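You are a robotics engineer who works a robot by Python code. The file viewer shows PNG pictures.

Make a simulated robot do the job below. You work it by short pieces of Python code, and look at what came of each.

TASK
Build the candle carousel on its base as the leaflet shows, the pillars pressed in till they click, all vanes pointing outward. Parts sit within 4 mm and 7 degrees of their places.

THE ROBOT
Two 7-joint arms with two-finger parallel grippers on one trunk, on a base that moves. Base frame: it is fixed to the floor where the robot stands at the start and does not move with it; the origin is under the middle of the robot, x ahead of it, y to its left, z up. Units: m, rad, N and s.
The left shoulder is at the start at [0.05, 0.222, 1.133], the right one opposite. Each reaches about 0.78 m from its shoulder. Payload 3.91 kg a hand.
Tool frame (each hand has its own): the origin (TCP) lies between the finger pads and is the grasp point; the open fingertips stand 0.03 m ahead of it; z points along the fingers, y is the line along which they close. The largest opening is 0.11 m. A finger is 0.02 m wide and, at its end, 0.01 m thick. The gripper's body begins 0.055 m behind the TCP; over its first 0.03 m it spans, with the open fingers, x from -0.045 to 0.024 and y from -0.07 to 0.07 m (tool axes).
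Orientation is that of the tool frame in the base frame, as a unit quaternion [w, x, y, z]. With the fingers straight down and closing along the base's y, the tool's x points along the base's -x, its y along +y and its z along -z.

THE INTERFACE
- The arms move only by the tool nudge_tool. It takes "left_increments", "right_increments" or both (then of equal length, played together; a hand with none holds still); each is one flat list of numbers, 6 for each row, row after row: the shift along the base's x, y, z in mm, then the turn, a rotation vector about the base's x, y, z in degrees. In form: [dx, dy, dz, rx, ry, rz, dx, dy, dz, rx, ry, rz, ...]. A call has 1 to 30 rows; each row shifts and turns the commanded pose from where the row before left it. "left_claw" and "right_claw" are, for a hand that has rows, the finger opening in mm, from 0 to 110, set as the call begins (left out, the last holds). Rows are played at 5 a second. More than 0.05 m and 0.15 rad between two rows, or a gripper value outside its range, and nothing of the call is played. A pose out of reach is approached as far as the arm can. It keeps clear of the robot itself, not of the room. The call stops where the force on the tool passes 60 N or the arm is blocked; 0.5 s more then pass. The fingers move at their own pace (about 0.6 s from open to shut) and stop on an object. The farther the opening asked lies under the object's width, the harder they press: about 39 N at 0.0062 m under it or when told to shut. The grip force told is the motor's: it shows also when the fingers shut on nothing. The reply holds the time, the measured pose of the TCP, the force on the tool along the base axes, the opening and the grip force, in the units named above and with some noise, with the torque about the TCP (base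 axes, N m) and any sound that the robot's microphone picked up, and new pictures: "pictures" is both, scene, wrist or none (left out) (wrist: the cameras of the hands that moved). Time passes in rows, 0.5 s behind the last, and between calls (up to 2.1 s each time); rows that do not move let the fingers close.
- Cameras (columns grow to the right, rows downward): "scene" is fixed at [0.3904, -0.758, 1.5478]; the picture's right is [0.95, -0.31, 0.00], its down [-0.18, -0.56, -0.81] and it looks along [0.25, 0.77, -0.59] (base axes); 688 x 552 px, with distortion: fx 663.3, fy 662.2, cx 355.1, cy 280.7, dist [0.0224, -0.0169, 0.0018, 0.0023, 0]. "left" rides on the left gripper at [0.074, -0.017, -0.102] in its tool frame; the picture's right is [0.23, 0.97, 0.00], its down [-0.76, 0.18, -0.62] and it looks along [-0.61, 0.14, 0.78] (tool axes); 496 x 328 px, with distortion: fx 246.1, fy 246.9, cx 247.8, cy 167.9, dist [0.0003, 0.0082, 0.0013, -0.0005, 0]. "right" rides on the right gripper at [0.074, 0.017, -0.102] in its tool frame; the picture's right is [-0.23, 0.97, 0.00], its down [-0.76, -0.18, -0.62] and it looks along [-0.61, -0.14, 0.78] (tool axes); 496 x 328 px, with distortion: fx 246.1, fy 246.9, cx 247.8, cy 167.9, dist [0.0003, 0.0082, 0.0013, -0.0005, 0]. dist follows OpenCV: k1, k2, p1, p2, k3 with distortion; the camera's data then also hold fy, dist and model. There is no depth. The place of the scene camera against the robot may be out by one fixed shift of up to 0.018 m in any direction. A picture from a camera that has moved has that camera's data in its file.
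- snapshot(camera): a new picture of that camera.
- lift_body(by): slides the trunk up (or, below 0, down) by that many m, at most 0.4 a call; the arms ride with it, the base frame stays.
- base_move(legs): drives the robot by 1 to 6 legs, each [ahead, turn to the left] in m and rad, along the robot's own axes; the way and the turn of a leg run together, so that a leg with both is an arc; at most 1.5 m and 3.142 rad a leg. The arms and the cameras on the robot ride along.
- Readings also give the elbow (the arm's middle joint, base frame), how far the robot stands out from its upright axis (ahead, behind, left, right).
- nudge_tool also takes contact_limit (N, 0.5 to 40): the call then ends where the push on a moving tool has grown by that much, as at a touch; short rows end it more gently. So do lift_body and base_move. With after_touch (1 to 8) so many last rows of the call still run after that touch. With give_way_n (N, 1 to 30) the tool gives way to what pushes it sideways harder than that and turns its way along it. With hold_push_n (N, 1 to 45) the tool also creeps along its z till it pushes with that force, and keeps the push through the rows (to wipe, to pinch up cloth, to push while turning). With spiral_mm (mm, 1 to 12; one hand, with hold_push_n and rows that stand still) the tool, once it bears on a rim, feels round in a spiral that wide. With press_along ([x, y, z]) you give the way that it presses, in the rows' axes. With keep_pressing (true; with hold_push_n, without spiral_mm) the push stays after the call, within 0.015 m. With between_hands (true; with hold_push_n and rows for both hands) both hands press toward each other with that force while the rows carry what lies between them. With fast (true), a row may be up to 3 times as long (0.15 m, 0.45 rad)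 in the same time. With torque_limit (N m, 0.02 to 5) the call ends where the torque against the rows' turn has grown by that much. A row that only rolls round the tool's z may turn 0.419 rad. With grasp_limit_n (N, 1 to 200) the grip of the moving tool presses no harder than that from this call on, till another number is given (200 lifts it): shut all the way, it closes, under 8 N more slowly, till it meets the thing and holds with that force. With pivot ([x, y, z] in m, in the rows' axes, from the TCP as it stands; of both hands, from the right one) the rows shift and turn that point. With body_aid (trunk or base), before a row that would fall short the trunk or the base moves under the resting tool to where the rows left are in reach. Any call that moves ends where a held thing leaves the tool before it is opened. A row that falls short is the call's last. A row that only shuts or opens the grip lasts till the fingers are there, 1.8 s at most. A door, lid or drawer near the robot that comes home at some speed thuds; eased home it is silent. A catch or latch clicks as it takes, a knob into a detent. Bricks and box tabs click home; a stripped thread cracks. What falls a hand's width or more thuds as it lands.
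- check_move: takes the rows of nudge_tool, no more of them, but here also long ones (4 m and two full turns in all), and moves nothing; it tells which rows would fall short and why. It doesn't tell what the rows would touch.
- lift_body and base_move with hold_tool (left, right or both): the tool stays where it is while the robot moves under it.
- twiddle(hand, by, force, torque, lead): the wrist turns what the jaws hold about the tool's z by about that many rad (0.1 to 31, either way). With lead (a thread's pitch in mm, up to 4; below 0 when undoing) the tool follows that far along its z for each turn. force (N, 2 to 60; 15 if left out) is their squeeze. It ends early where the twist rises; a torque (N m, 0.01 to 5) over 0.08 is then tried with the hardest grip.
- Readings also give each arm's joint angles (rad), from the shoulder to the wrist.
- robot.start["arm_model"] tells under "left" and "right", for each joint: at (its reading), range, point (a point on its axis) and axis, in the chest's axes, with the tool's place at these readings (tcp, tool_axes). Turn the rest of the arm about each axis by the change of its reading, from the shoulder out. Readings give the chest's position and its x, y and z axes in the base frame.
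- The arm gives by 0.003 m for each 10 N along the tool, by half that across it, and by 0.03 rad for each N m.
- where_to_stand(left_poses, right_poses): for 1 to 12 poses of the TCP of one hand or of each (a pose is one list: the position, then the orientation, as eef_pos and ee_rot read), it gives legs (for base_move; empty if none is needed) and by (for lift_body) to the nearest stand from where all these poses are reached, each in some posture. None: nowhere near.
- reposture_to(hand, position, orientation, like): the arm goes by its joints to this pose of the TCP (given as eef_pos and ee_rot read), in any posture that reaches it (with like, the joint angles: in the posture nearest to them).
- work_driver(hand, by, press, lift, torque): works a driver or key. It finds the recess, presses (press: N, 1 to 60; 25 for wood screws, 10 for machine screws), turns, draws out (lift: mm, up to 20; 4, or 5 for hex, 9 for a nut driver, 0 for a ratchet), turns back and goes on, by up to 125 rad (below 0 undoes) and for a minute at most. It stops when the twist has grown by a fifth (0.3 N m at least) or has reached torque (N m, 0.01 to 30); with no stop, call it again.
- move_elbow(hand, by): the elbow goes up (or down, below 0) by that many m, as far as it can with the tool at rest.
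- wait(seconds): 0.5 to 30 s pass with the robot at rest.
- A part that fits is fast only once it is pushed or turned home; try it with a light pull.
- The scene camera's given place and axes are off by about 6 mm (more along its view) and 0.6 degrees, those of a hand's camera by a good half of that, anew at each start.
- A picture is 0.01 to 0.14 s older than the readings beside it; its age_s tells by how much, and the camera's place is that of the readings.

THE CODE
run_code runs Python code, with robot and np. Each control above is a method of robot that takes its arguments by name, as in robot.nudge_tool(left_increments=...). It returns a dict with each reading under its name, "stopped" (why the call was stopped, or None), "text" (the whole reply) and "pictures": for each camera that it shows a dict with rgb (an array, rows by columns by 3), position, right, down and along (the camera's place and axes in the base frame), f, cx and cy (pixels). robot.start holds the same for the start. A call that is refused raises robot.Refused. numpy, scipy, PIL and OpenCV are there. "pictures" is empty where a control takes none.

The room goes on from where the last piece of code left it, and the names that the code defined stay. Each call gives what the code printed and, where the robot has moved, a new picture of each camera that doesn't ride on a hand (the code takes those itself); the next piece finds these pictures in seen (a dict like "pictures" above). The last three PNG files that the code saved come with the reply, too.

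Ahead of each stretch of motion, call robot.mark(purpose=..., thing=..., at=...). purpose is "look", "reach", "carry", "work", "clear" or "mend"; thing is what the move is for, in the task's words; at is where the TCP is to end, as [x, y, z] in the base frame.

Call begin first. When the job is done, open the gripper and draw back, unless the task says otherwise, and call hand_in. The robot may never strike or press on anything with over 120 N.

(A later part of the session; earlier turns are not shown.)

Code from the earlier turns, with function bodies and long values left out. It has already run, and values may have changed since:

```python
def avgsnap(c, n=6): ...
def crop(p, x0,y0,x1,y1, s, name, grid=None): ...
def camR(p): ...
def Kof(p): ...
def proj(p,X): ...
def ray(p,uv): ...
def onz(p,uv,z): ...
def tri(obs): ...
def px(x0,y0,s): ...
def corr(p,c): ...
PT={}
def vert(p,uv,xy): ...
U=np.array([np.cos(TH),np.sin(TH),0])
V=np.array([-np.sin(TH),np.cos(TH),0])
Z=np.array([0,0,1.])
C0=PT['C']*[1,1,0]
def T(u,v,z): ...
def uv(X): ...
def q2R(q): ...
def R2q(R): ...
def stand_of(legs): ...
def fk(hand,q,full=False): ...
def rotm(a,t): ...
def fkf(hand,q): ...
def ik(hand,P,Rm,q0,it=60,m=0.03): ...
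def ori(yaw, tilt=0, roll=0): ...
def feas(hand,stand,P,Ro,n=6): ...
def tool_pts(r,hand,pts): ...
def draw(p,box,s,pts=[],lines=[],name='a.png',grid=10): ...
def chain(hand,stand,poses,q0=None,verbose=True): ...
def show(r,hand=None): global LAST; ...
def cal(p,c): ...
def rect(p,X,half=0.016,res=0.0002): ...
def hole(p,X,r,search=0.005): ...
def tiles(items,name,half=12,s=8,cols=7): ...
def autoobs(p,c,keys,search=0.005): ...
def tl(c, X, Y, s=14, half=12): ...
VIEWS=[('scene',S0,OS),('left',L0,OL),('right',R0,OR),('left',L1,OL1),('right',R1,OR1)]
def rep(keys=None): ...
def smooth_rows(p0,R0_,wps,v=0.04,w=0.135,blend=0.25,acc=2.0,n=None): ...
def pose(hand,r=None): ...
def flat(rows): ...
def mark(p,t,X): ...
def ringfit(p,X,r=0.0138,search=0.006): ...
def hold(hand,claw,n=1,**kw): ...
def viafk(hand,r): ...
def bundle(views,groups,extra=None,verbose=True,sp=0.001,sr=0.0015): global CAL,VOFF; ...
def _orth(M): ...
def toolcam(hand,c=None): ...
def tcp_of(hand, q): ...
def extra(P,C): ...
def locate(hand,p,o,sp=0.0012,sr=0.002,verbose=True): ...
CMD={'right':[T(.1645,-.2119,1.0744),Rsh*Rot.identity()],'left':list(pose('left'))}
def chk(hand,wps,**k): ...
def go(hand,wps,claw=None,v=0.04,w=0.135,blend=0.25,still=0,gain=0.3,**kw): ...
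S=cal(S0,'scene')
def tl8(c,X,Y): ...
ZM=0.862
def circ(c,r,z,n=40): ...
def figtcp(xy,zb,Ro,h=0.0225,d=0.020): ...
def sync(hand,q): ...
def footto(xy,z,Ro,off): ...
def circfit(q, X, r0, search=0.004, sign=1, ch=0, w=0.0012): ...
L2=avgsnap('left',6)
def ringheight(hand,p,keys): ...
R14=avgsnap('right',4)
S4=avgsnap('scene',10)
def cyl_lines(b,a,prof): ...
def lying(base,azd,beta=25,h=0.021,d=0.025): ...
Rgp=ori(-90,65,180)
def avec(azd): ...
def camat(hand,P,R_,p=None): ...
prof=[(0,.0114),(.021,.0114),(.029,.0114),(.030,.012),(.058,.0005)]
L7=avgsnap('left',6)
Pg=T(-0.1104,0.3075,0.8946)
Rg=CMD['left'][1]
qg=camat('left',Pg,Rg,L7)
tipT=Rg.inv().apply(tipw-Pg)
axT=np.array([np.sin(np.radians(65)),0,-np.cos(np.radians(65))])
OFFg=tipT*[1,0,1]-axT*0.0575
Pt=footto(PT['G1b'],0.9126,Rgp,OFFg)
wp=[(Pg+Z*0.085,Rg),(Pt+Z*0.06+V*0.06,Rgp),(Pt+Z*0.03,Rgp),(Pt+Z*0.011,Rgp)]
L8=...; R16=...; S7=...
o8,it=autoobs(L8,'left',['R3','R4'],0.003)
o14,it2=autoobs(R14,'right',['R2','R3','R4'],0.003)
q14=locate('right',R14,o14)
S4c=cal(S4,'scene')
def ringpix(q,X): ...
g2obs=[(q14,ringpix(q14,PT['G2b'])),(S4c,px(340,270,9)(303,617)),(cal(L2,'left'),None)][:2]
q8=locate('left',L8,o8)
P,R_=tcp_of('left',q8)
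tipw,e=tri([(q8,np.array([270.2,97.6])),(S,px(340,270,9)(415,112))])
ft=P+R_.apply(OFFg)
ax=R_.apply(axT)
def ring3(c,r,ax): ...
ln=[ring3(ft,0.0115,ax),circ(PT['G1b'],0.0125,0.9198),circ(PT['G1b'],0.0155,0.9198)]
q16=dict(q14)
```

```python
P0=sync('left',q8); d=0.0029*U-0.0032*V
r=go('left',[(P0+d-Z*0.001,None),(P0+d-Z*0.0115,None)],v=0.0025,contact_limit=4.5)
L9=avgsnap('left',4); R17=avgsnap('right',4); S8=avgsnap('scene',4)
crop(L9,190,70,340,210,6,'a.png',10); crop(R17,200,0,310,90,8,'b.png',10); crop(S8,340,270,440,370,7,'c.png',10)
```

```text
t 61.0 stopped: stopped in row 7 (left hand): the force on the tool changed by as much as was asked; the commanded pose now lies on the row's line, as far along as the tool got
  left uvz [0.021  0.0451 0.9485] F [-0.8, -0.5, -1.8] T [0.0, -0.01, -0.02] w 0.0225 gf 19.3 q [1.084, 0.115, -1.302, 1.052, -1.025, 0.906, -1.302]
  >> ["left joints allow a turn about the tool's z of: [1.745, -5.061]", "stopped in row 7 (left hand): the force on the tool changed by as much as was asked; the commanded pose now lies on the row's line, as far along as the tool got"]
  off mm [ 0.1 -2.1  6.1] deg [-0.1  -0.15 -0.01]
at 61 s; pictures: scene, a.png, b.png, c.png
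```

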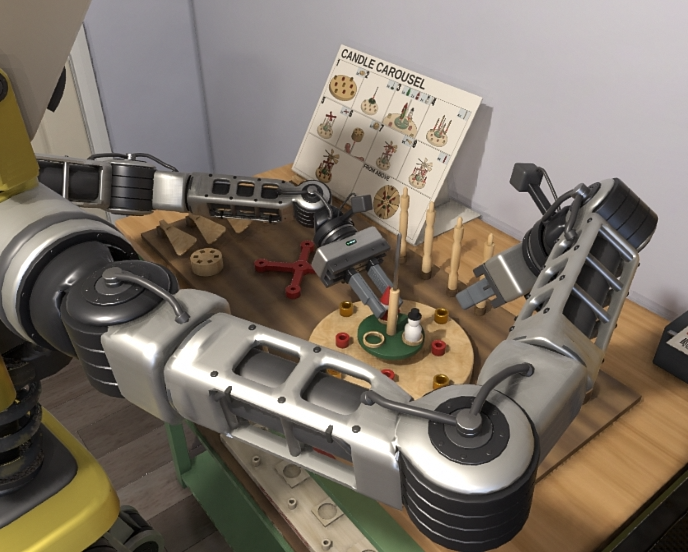

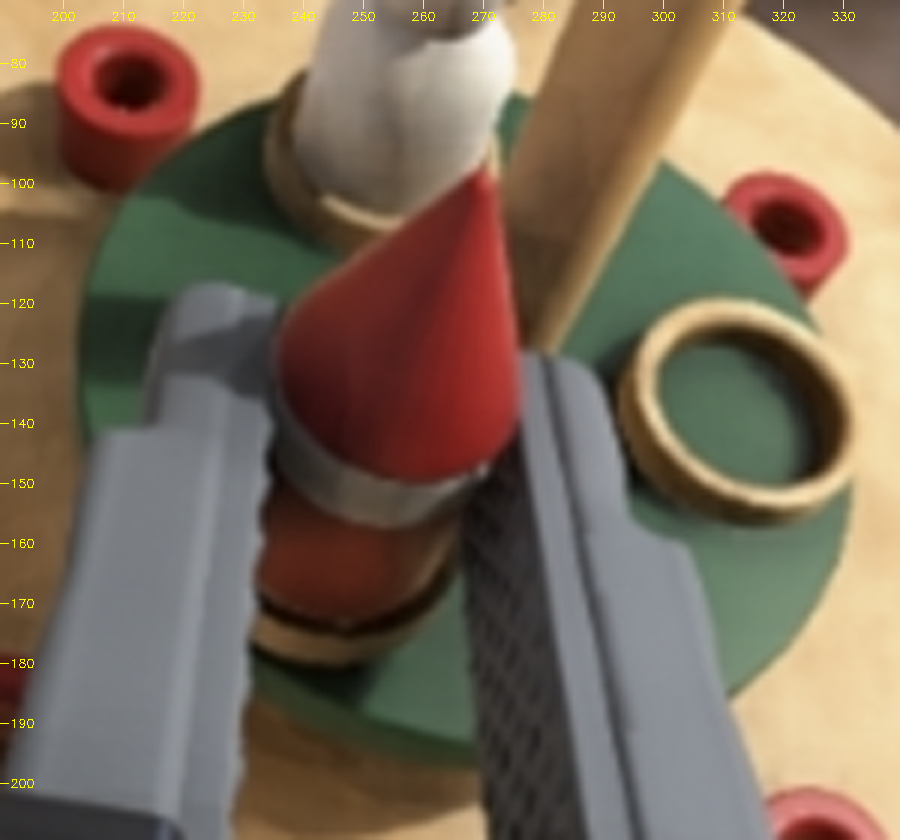

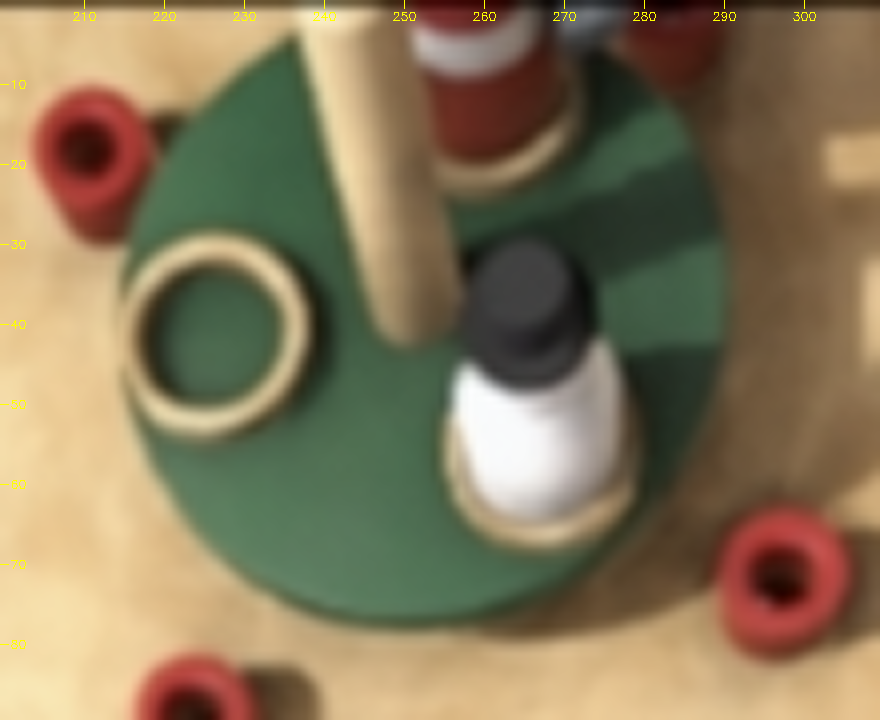

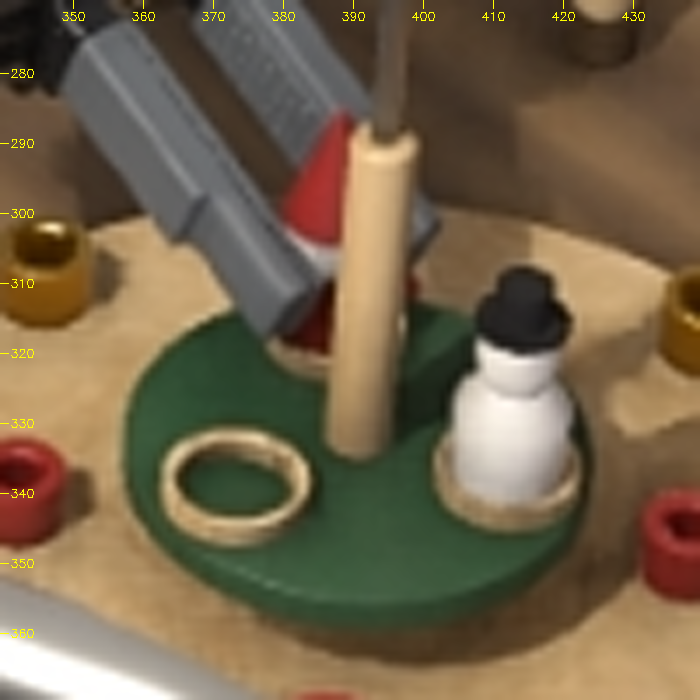

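```python
P0=CMD['left'][0].copy(); d=0.0002*U+0.0011*V
r=go('left',[(P0+d+Z*0.0004,None),(P0+d-Z*0.0065,None)],v=0.002,contact_limit=5)
L9=avgsnap('left',4); R17=avgsnap('right',4); S8=avgsnap('scene',4)
crop(L9,190,70,340,210,6,'a.png',10); crop(R17,200,0,310,90,8,'b.png',10); crop(S8,340,270,440,370,7,'c.png',10)
```

```text
t 62.5 stopped: None
  left uvz [0.0211 0.0458 0.9435] F [0.5, 1.9, 3.4] T [-0.01, 0.01, 0.03] w 0.0225 gf 19.2 q [1.072, 0.115, -1.299, 1.045, -1.023, 0.904, -1.316]
  >> ["left joints allow a turn about the tool's z of: [1.745, -5.061]"]
  off mm [-0.  -0.4  1.5] deg [-0.3   0.02 -0.04]
at 63 s; pictures: scene, a.png, b.png, c.png
```

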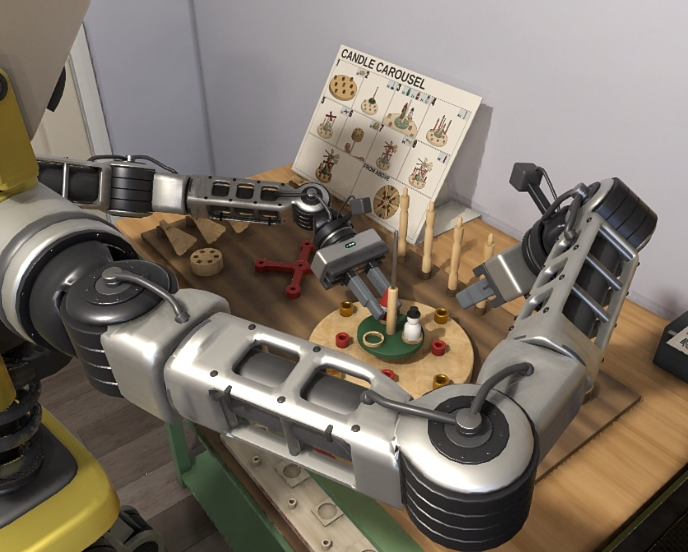

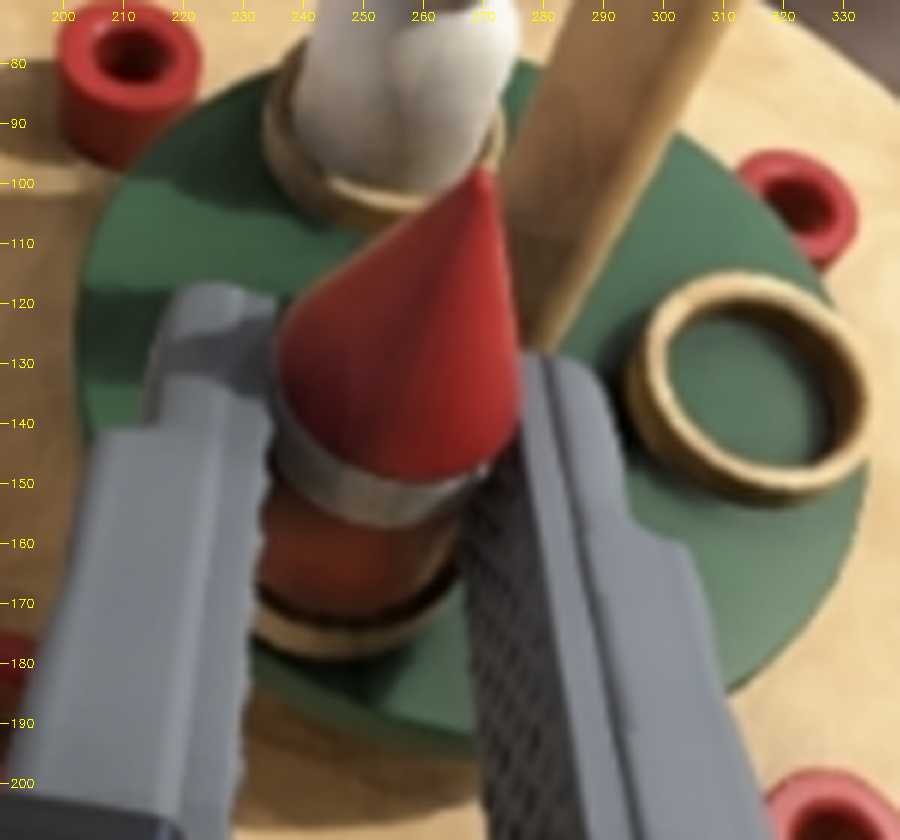

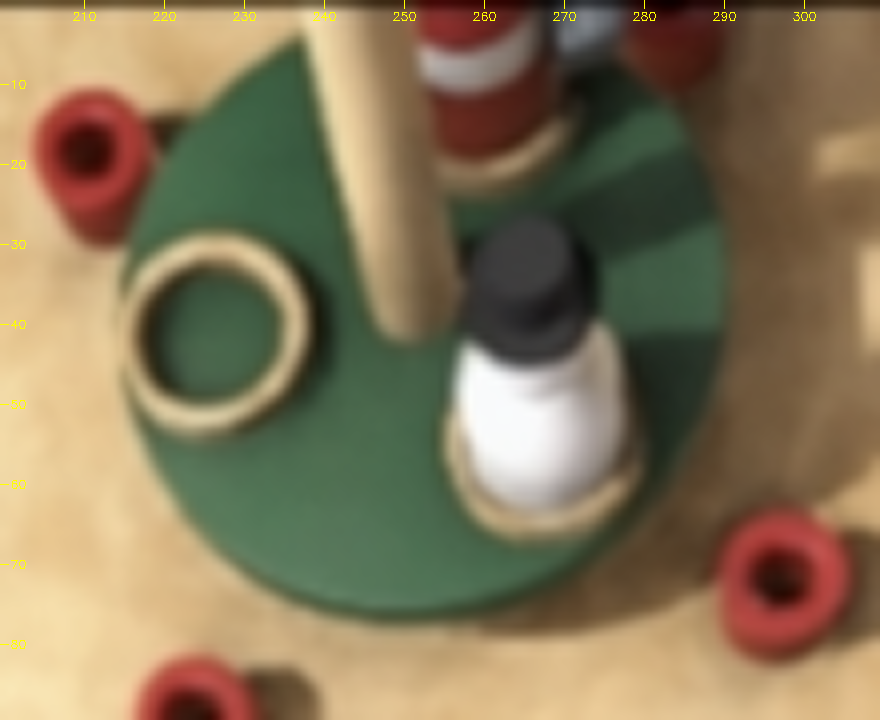

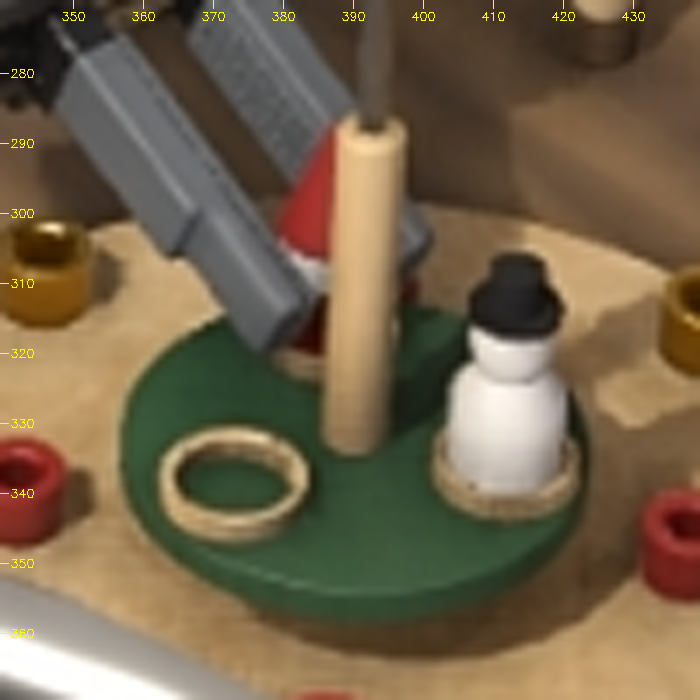

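```python
P0=CMD['left'][0].copy()
mark('clear','gnome figure',P0+Z*0.06+V*0.07)
r=hold('left',31,1)
Rtr=ori(-15,40,180)
Pn=figtcp(PT['tree'],ZM,Rtr,h=0.0215)
wp=[(P0+Z*0.025+V*0.05,None),(T(0.05,0.19,1.02),ori(-55,52,180)),(Pn+Z*0.10,Rtr),(Pn+Z*0.065,Rtr)]
Rtp=ori(-15,40,180)
if chk('left',wp+[(Pn,Rtr),(Pn+Z*0.1,Rtr),(T(-.06,.08,1.02),Rtp),(figtcp(PT['G2b'],0.95,Rtp),Rtp),(figtcp(PT['G2b'],0.912,Rtp),Rtp)]):
    mark('reach','tree figure',Pn)
    r=go('left',wp,claw=36,w=0.12,still=1)
    L10=avgsnap('left',6); S9=avgsnap('scene',6); R18=avgsnap('right',6)
    draw(cal(L10,'left'),(60,0,440,240),3,[PT[k] for k in ['Xnp','Xfp','Xc','Xfm','tree']],[circ(PT['tree'],0.0115,ZM+h) for h in [0,0.014]],name='a.png',grid=20)
    crop(S9,340,270,440,370,7,'c.png',10); crop(R18,200,0,310,90,8,'b.png',10)
```

```text
t 63.5 stopped: None
  left uvz [0.021  0.0457 0.9436] F [-0.6, 0.5, 0.1] T [-0.01, -0.02, 0.06] w 0.0312 gf 0.0 q [1.075, 0.115, -1.3, 1.047, -1.025, 0.906, -1.314]
  >> ["left joints allow a turn about the tool's z of: [1.745, -5.061]"]
30 rows: every row is in reach
t 67.1 stopped: None
  left uvz [0.1107 0.3264 0.9634] F [0.4, 0.7, 0.9] T [-0.01, -0.03, 0.0] w 0.0367 gf 0.0 q [1.496, 0.585, -1.737, 1.443, -2.014, 0.749, 0.646]
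  >> ["left joints allow a turn about the tool's z of: [4.014, -3.142]"]
  off mm [-0.1  1.6 -0.4] deg [-0.03  0.08  0.39]
at 67 s; pictures: scene, a.png, c.png, b.png
```

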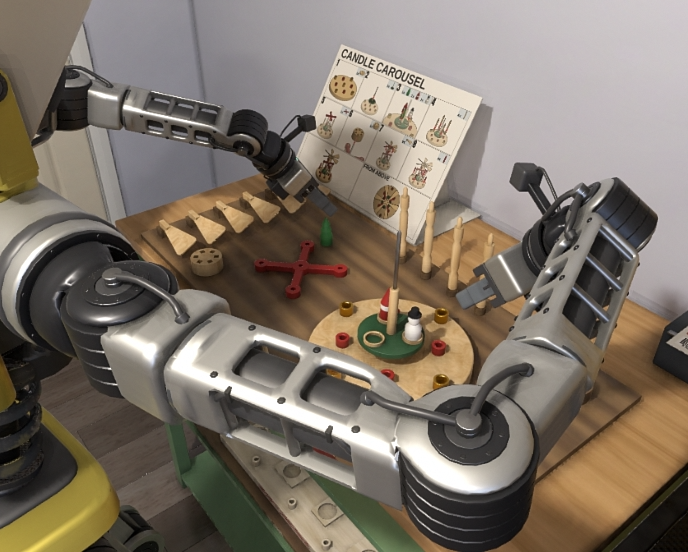

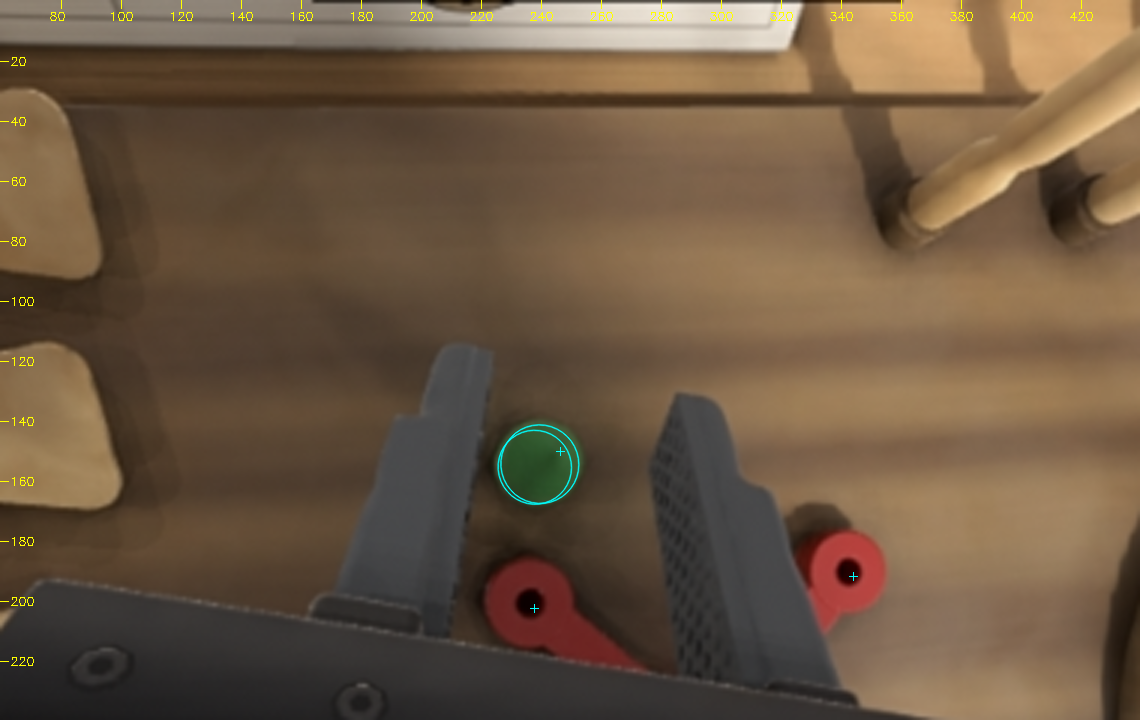

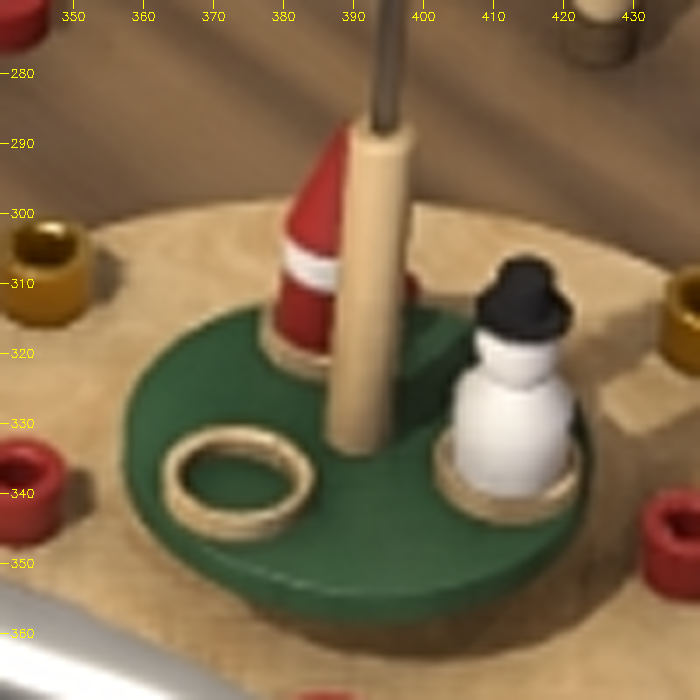

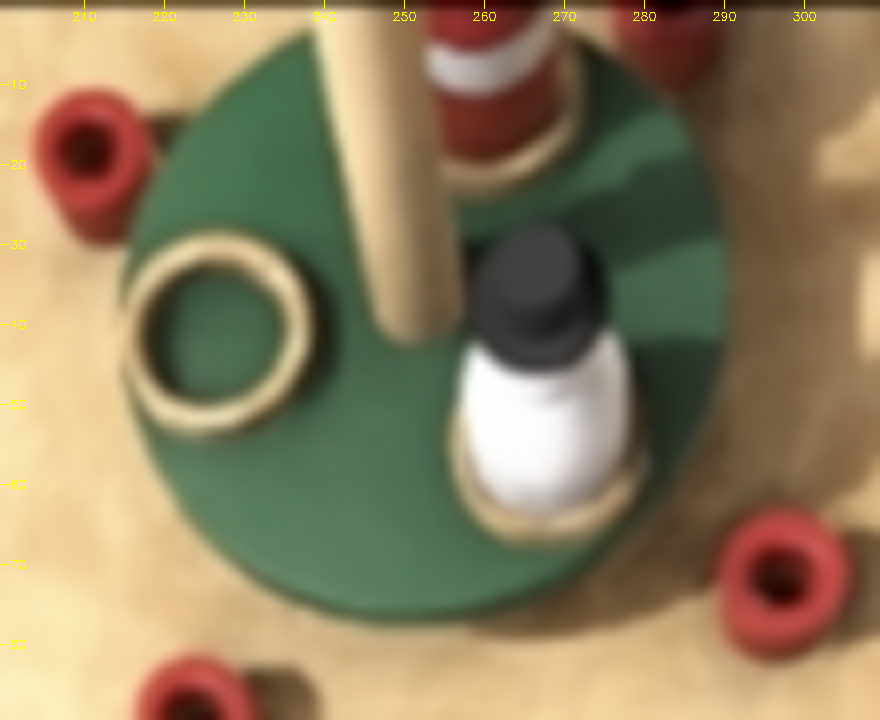

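```python
o,it=autoobs(L10,'left',['Xfp','Xfm'],0.003); q=locate('left',L10,o); VIEWS.append(('left',L10,o))
a=L10['rgb']; m=((a[...,1]-a[...,0])>8); m[:130]=0; m[180:]=0; m[:,:215]=0; m[:,265:]=0
yy,xx=np.nonzero(m); print(xx.mean(),yy.mean(),np.sqrt(m.sum()/np.pi))
X=onz(q,(xx.mean(),yy.mean()),ZM+0.013); print(uv(X),uv(PT['tree']))
sync('left',q)
Pn=figtcp(X,ZM,Rtr,h=0.0215)
r=go('left',[(Pn+Z*0.03,Rtr),(Pn,Rtr)],claw=34,v=0.02,still=1)
L11=avgsnap('left',4); crop(L11,190,80,320,220,7,'a.png',10)
```

```text
locate {'Xfp': [0.1, 0.1], 'Xfm': [0.0, -0.1]} tcp [109.3 324.7 965.1] reading [110.7 326.4 963.4]
239.2703125 153.6765625 14.27299292922217
[0.1222 0.3202 0.875 ] [0.1232 0.3215 0.9189]
t 68.5 stopped: None
  left uvz [0.1122 0.3207 0.8973] F [0.0, -0.5, -0.7] T [-0.01, 0.0, 0.02] w 0.0344 gf 0.2 q [1.375, 0.531, -1.78, 1.34, -2.115, 0.623, 0.684]
  >> ["left joints allow a turn about the tool's z of: [4.363, -3.142]"]
  off mm [ 2.5 -2.8 -1.5] deg [-0.15 -0.07 -0.26]
at 69 s; pictures: scene, a.png
```

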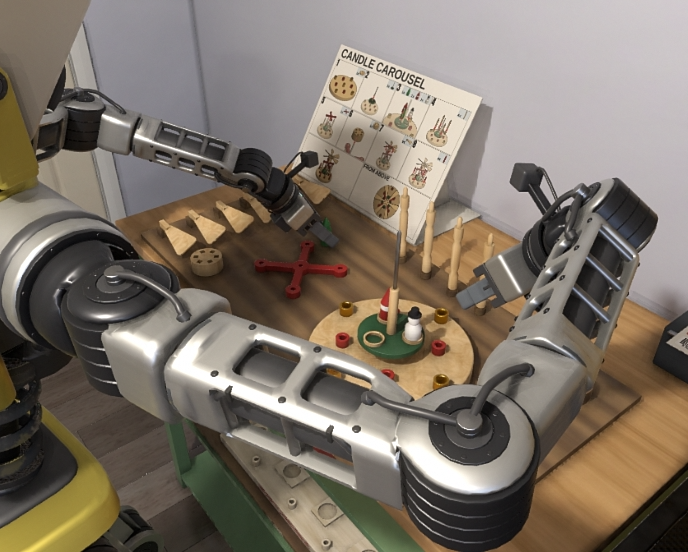

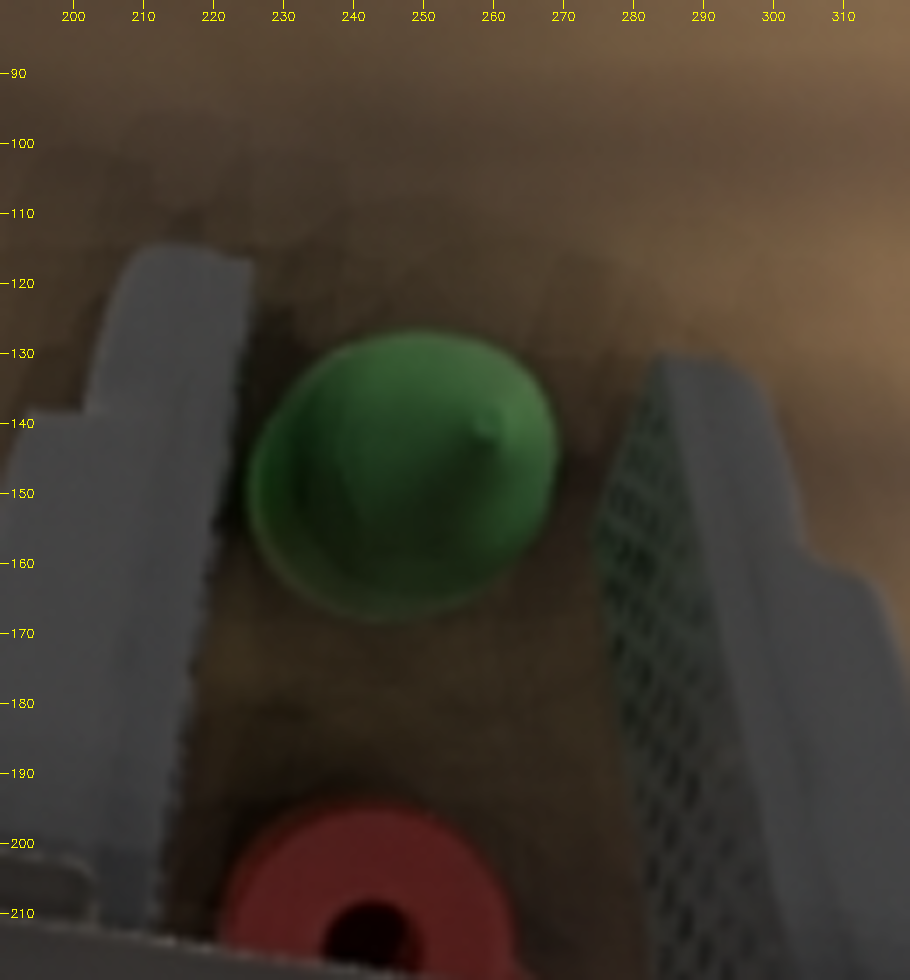

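```python
Pg=Pn+0.3*(pose('left')[0]-Pn); Rg=Rtr
o={'Xfp':np.array([242.5,215.0])}; q=locate('left',L11,o); Pg=(Pg+tcp_of('left',q)[0])/2; print(uv(Pg))
qg=camat('left',Pg,Rg,L11); tipw=onz(qg,(259.2,140.3),0.919); print('tip',uv(tipw),'grasp pt in tool',Rg.inv().apply(tipw*[1,1,0]+Z*(ZM+0.0215)-Pg))
CMD['left']=[Pg,Rg]
r=hold('left',19.5,2)
L12=avgsnap('left',6); crop(L12,190,80,320,220,7,'a.png',10)
```

```text
locate {'Xfp': [0.0, 0.0]} tcp [109.8 321.7 897.6] reading [112.2 320.7 897.3]
[0.1101 0.3222 0.898 ]
tip [0.1213 0.3216 0.919 ] grasp pt in tool [-0.0009 -0.0023  0.0181]
t 69.3 stopped: None
  left uvz [0.1119 0.3227 0.8982] F [0.2, 0.0, -0.6] T [0.01, -0.03, 0.0] w 0.0227 gf 19.2 q [1.377, 0.531, -1.778, 1.344, -2.117, 0.625, 0.686]
  >> ["left joints allow a turn about the tool's z of: [4.363, -3.142]"]
at 69 s; pictures: scene, a.png
```

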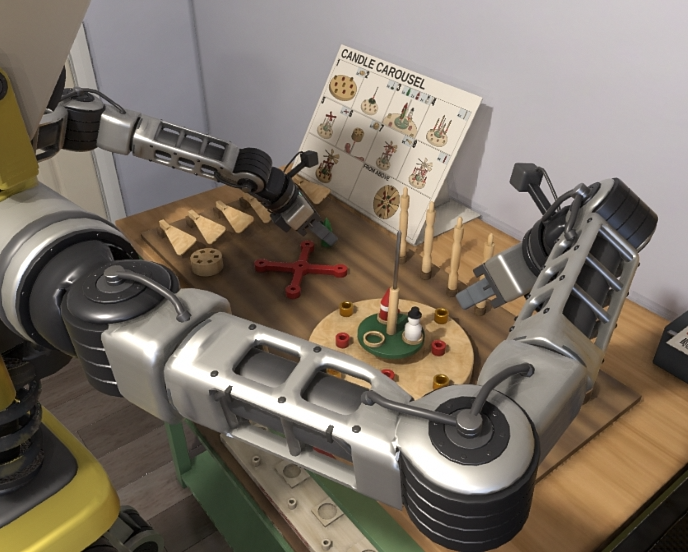

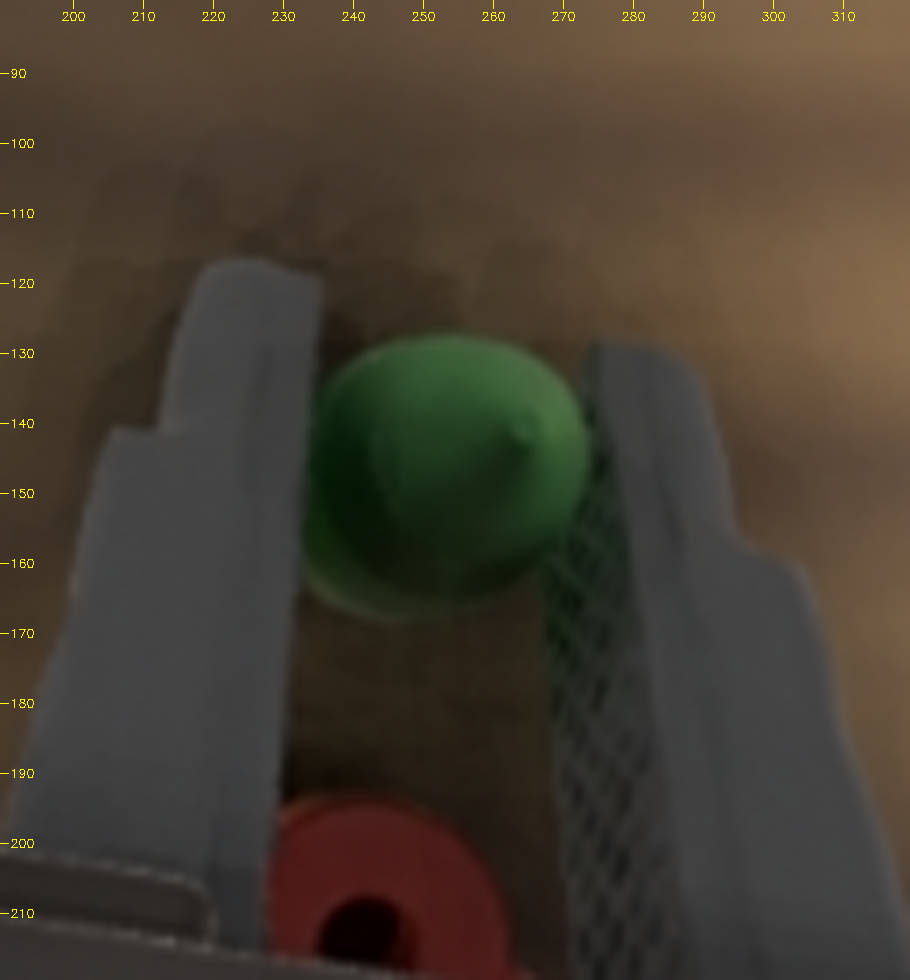

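```python
qg=camat('left',Pg,Rg,L12); tipw=onz(qg,(264.4,140.7),0.919); OFFt=Rg.inv().apply(tipw*[1,1,0]+Z*0.8612-Pg); print(OFFt)
q18=dict(q14); q18['rgb']=R18['rgb']
g2,e=tri([(q18,proj(q18,circfit(q18,PT['G2b'],0.014)[0])),(S,px(340,270,7)(237,476))]); print('G2',uv(g2),e); PT['G2b']=g2
Pt=footto(g2,g2[2],Rtp,OFFt)     # foot level with the rim
mark('carry','tree figure',Pt-Z*0.005)
wp=[(Pg+Z*0.085,Rg),(T(-0.075,0.09,0.995),Rtp),(Pt+Z*0.03-U*0.005,Rtp),(Pt+Z*0.005,Rtp)]
if chk('left',wp):
    r=go('left',wp,v=0.035,still=2)
    L13=avgsnap('left',6); S10=avgsnap('scene',6); R19=avgsnap('right',6)
    draw(cal(L13,'left'),(100,0,420,240),4,[PT[k] for k in ['R1','R2','R3','R4']],[circ(PT['G2b'],0.014,g2[2])],name='a.png',grid=20)
    crop(S10,340,270,440,370,9,'c.png',10); crop(R19,195,0,295,90,10,'b.png',10)
```

```text
[-0.015  -0.      0.0354]
G2 [-0.0286 -0.0023  0.9201] [array([-0. , -0.1]), array([0., 0.])]
15 rows: every row is in reach
t 73.3 stopped: None
  left uvz [-0.0379  0.0014  0.9594] F [-0.4, 0.3, -0.4] T [0.02, 0.0, 0.0] w 0.0227 gf 19.2 q [1.429, -0.145, -1.752, 1.6, -2.424, 1.295, 1.487]
  >> ["left joints allow a turn about the tool's z of: [2.793, -1.92]"]
  off mm [ 1.6  0.8 -2.4] deg [-0.15 -0.03 -0.27]
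at 73 s; pictures: scene, a.png, c.png, b.png
```

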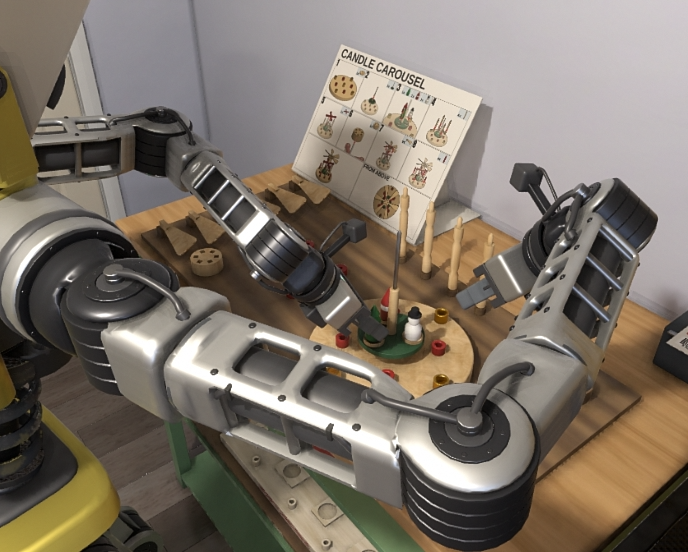

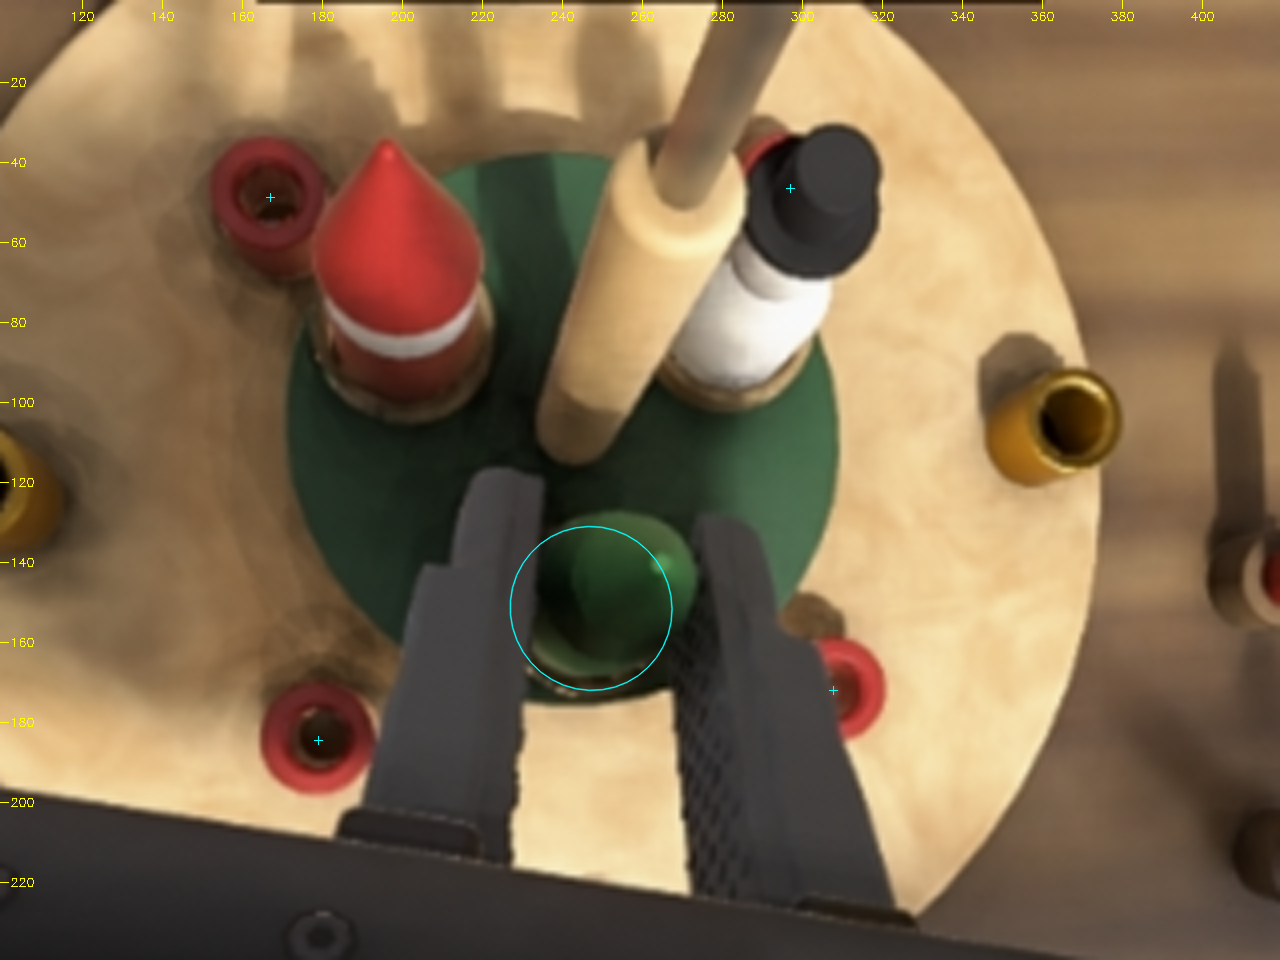

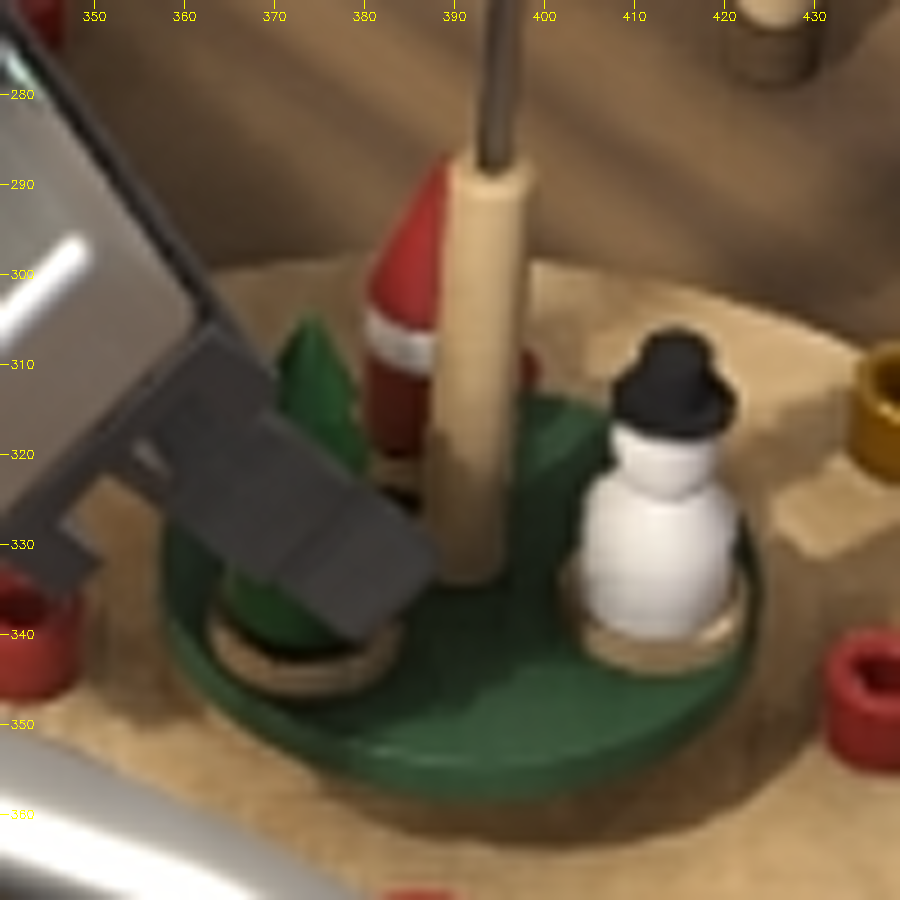

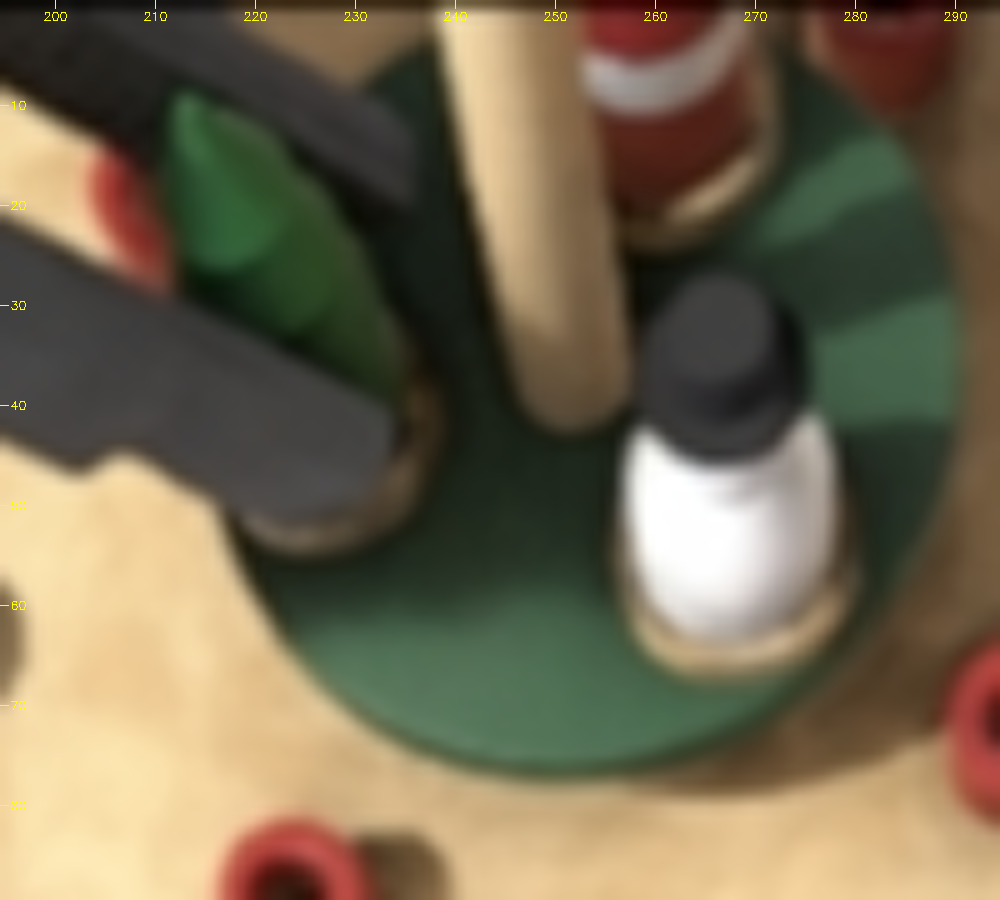

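```python
o,it=autoobs(L13,'left',['R1','R2'],0.003); o['B4']=np.array([367.6,103.7])
q13=locate('left',L13,o); P,R_=tcp_of('left',q13)
q19=dict(q14); q19['rgb']=R19['rgb']
obs=[(S,px(340,270,9)(311,317)),(q19,px(195,0,10)(187,99)),(q13,np.array([264.6,140.6]))]
X,e=tri(obs); print('tip',uv(X),e,'S+R only',uv(tri(obs[:2])[0]))
ft=P+R_.apply(OFFt); print('foot',uv(ft),'ring',uv(g2))
ln=[circ(ft,0.0115,ft[2]),circ(g2,0.0125,g2[2]),circ(g2,0.0155,g2[2])]
draw(q13,(215,120,285,185),12,[],ln,name='a.png'); draw(cal(S10,'scene'),(355,320,395,355),20,[],ln,name='b.png')
```

```text
locate {'R1': [-0.1, 0.2], 'R2': [-0.2, -0.7], 'B4': [0.3, 0.4]} tcp [-39.7   2.8 960.3] reading [-37.9   1.4 959.4]
tip [-0.028  -0.0007  0.9792] [array([-0.2, -0. ]), array([-0.3,  0.3]), array([-0.1, -1.3])] S+R only [-0.0276 -0.0005  0.979 ]
foot [-0.0289 -0.0002  0.9236] ring [-0.0286 -0.0023  0.9201]
at 73 s; pictures: a.png, b.png
```

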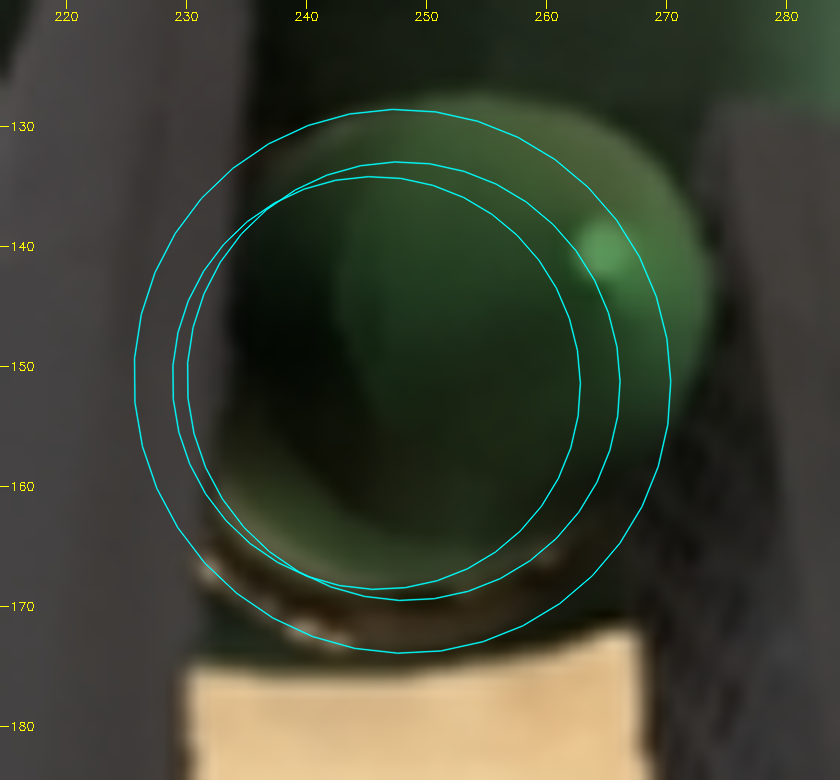

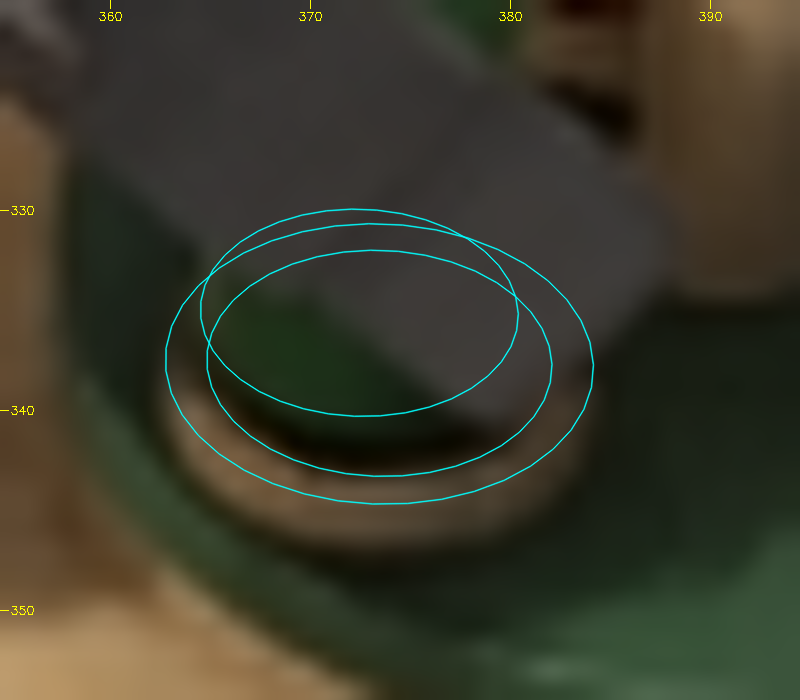

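```python
P0=sync('left',q13); d=-0.0007*U-0.0016*V
r=go('left',[(P0+d-Z*0.0005,None),(P0+d-Z*0.0115,None)],v=0.0025,contact_limit=5)
L14=avgsnap('left',4); R20=avgsnap('right',4); S11=avgsnap('scene',4)
crop(L14,190,70,340,210,6,'a.png',10); crop(R20,195,0,295,90,8,'b.png',10); crop(S11,340,270,440,370,8,'c.png',10)
```

```text
t 75.7 stopped: stopped in row 8 (left hand): the force on the tool changed by as much as was asked; the commanded pose now lies on the row's line, as far along as the tool got
  left uvz [-0.0397  0.0012  0.9514] F [0.3, 0.0, 0.3] T [0.01, 0.0, -0.01] w 0.0227 gf 19.0 q [1.414, -0.154, -1.766, 1.593, -2.442, 1.29, 1.497]
  >> ["left joints allow a turn about the tool's z of: [4.887, -1.92]", "stopped in row 8 (left hand): the force on the tool changed by as much as was asked; the commanded pose now lies on the row's line, as far along as the tool got"]
  off mm [ 0.6 -0.   2.6] deg [-0.09 -0.07  0.03]
at 76 s; pictures: scene, a.png, b.png, c.png
```

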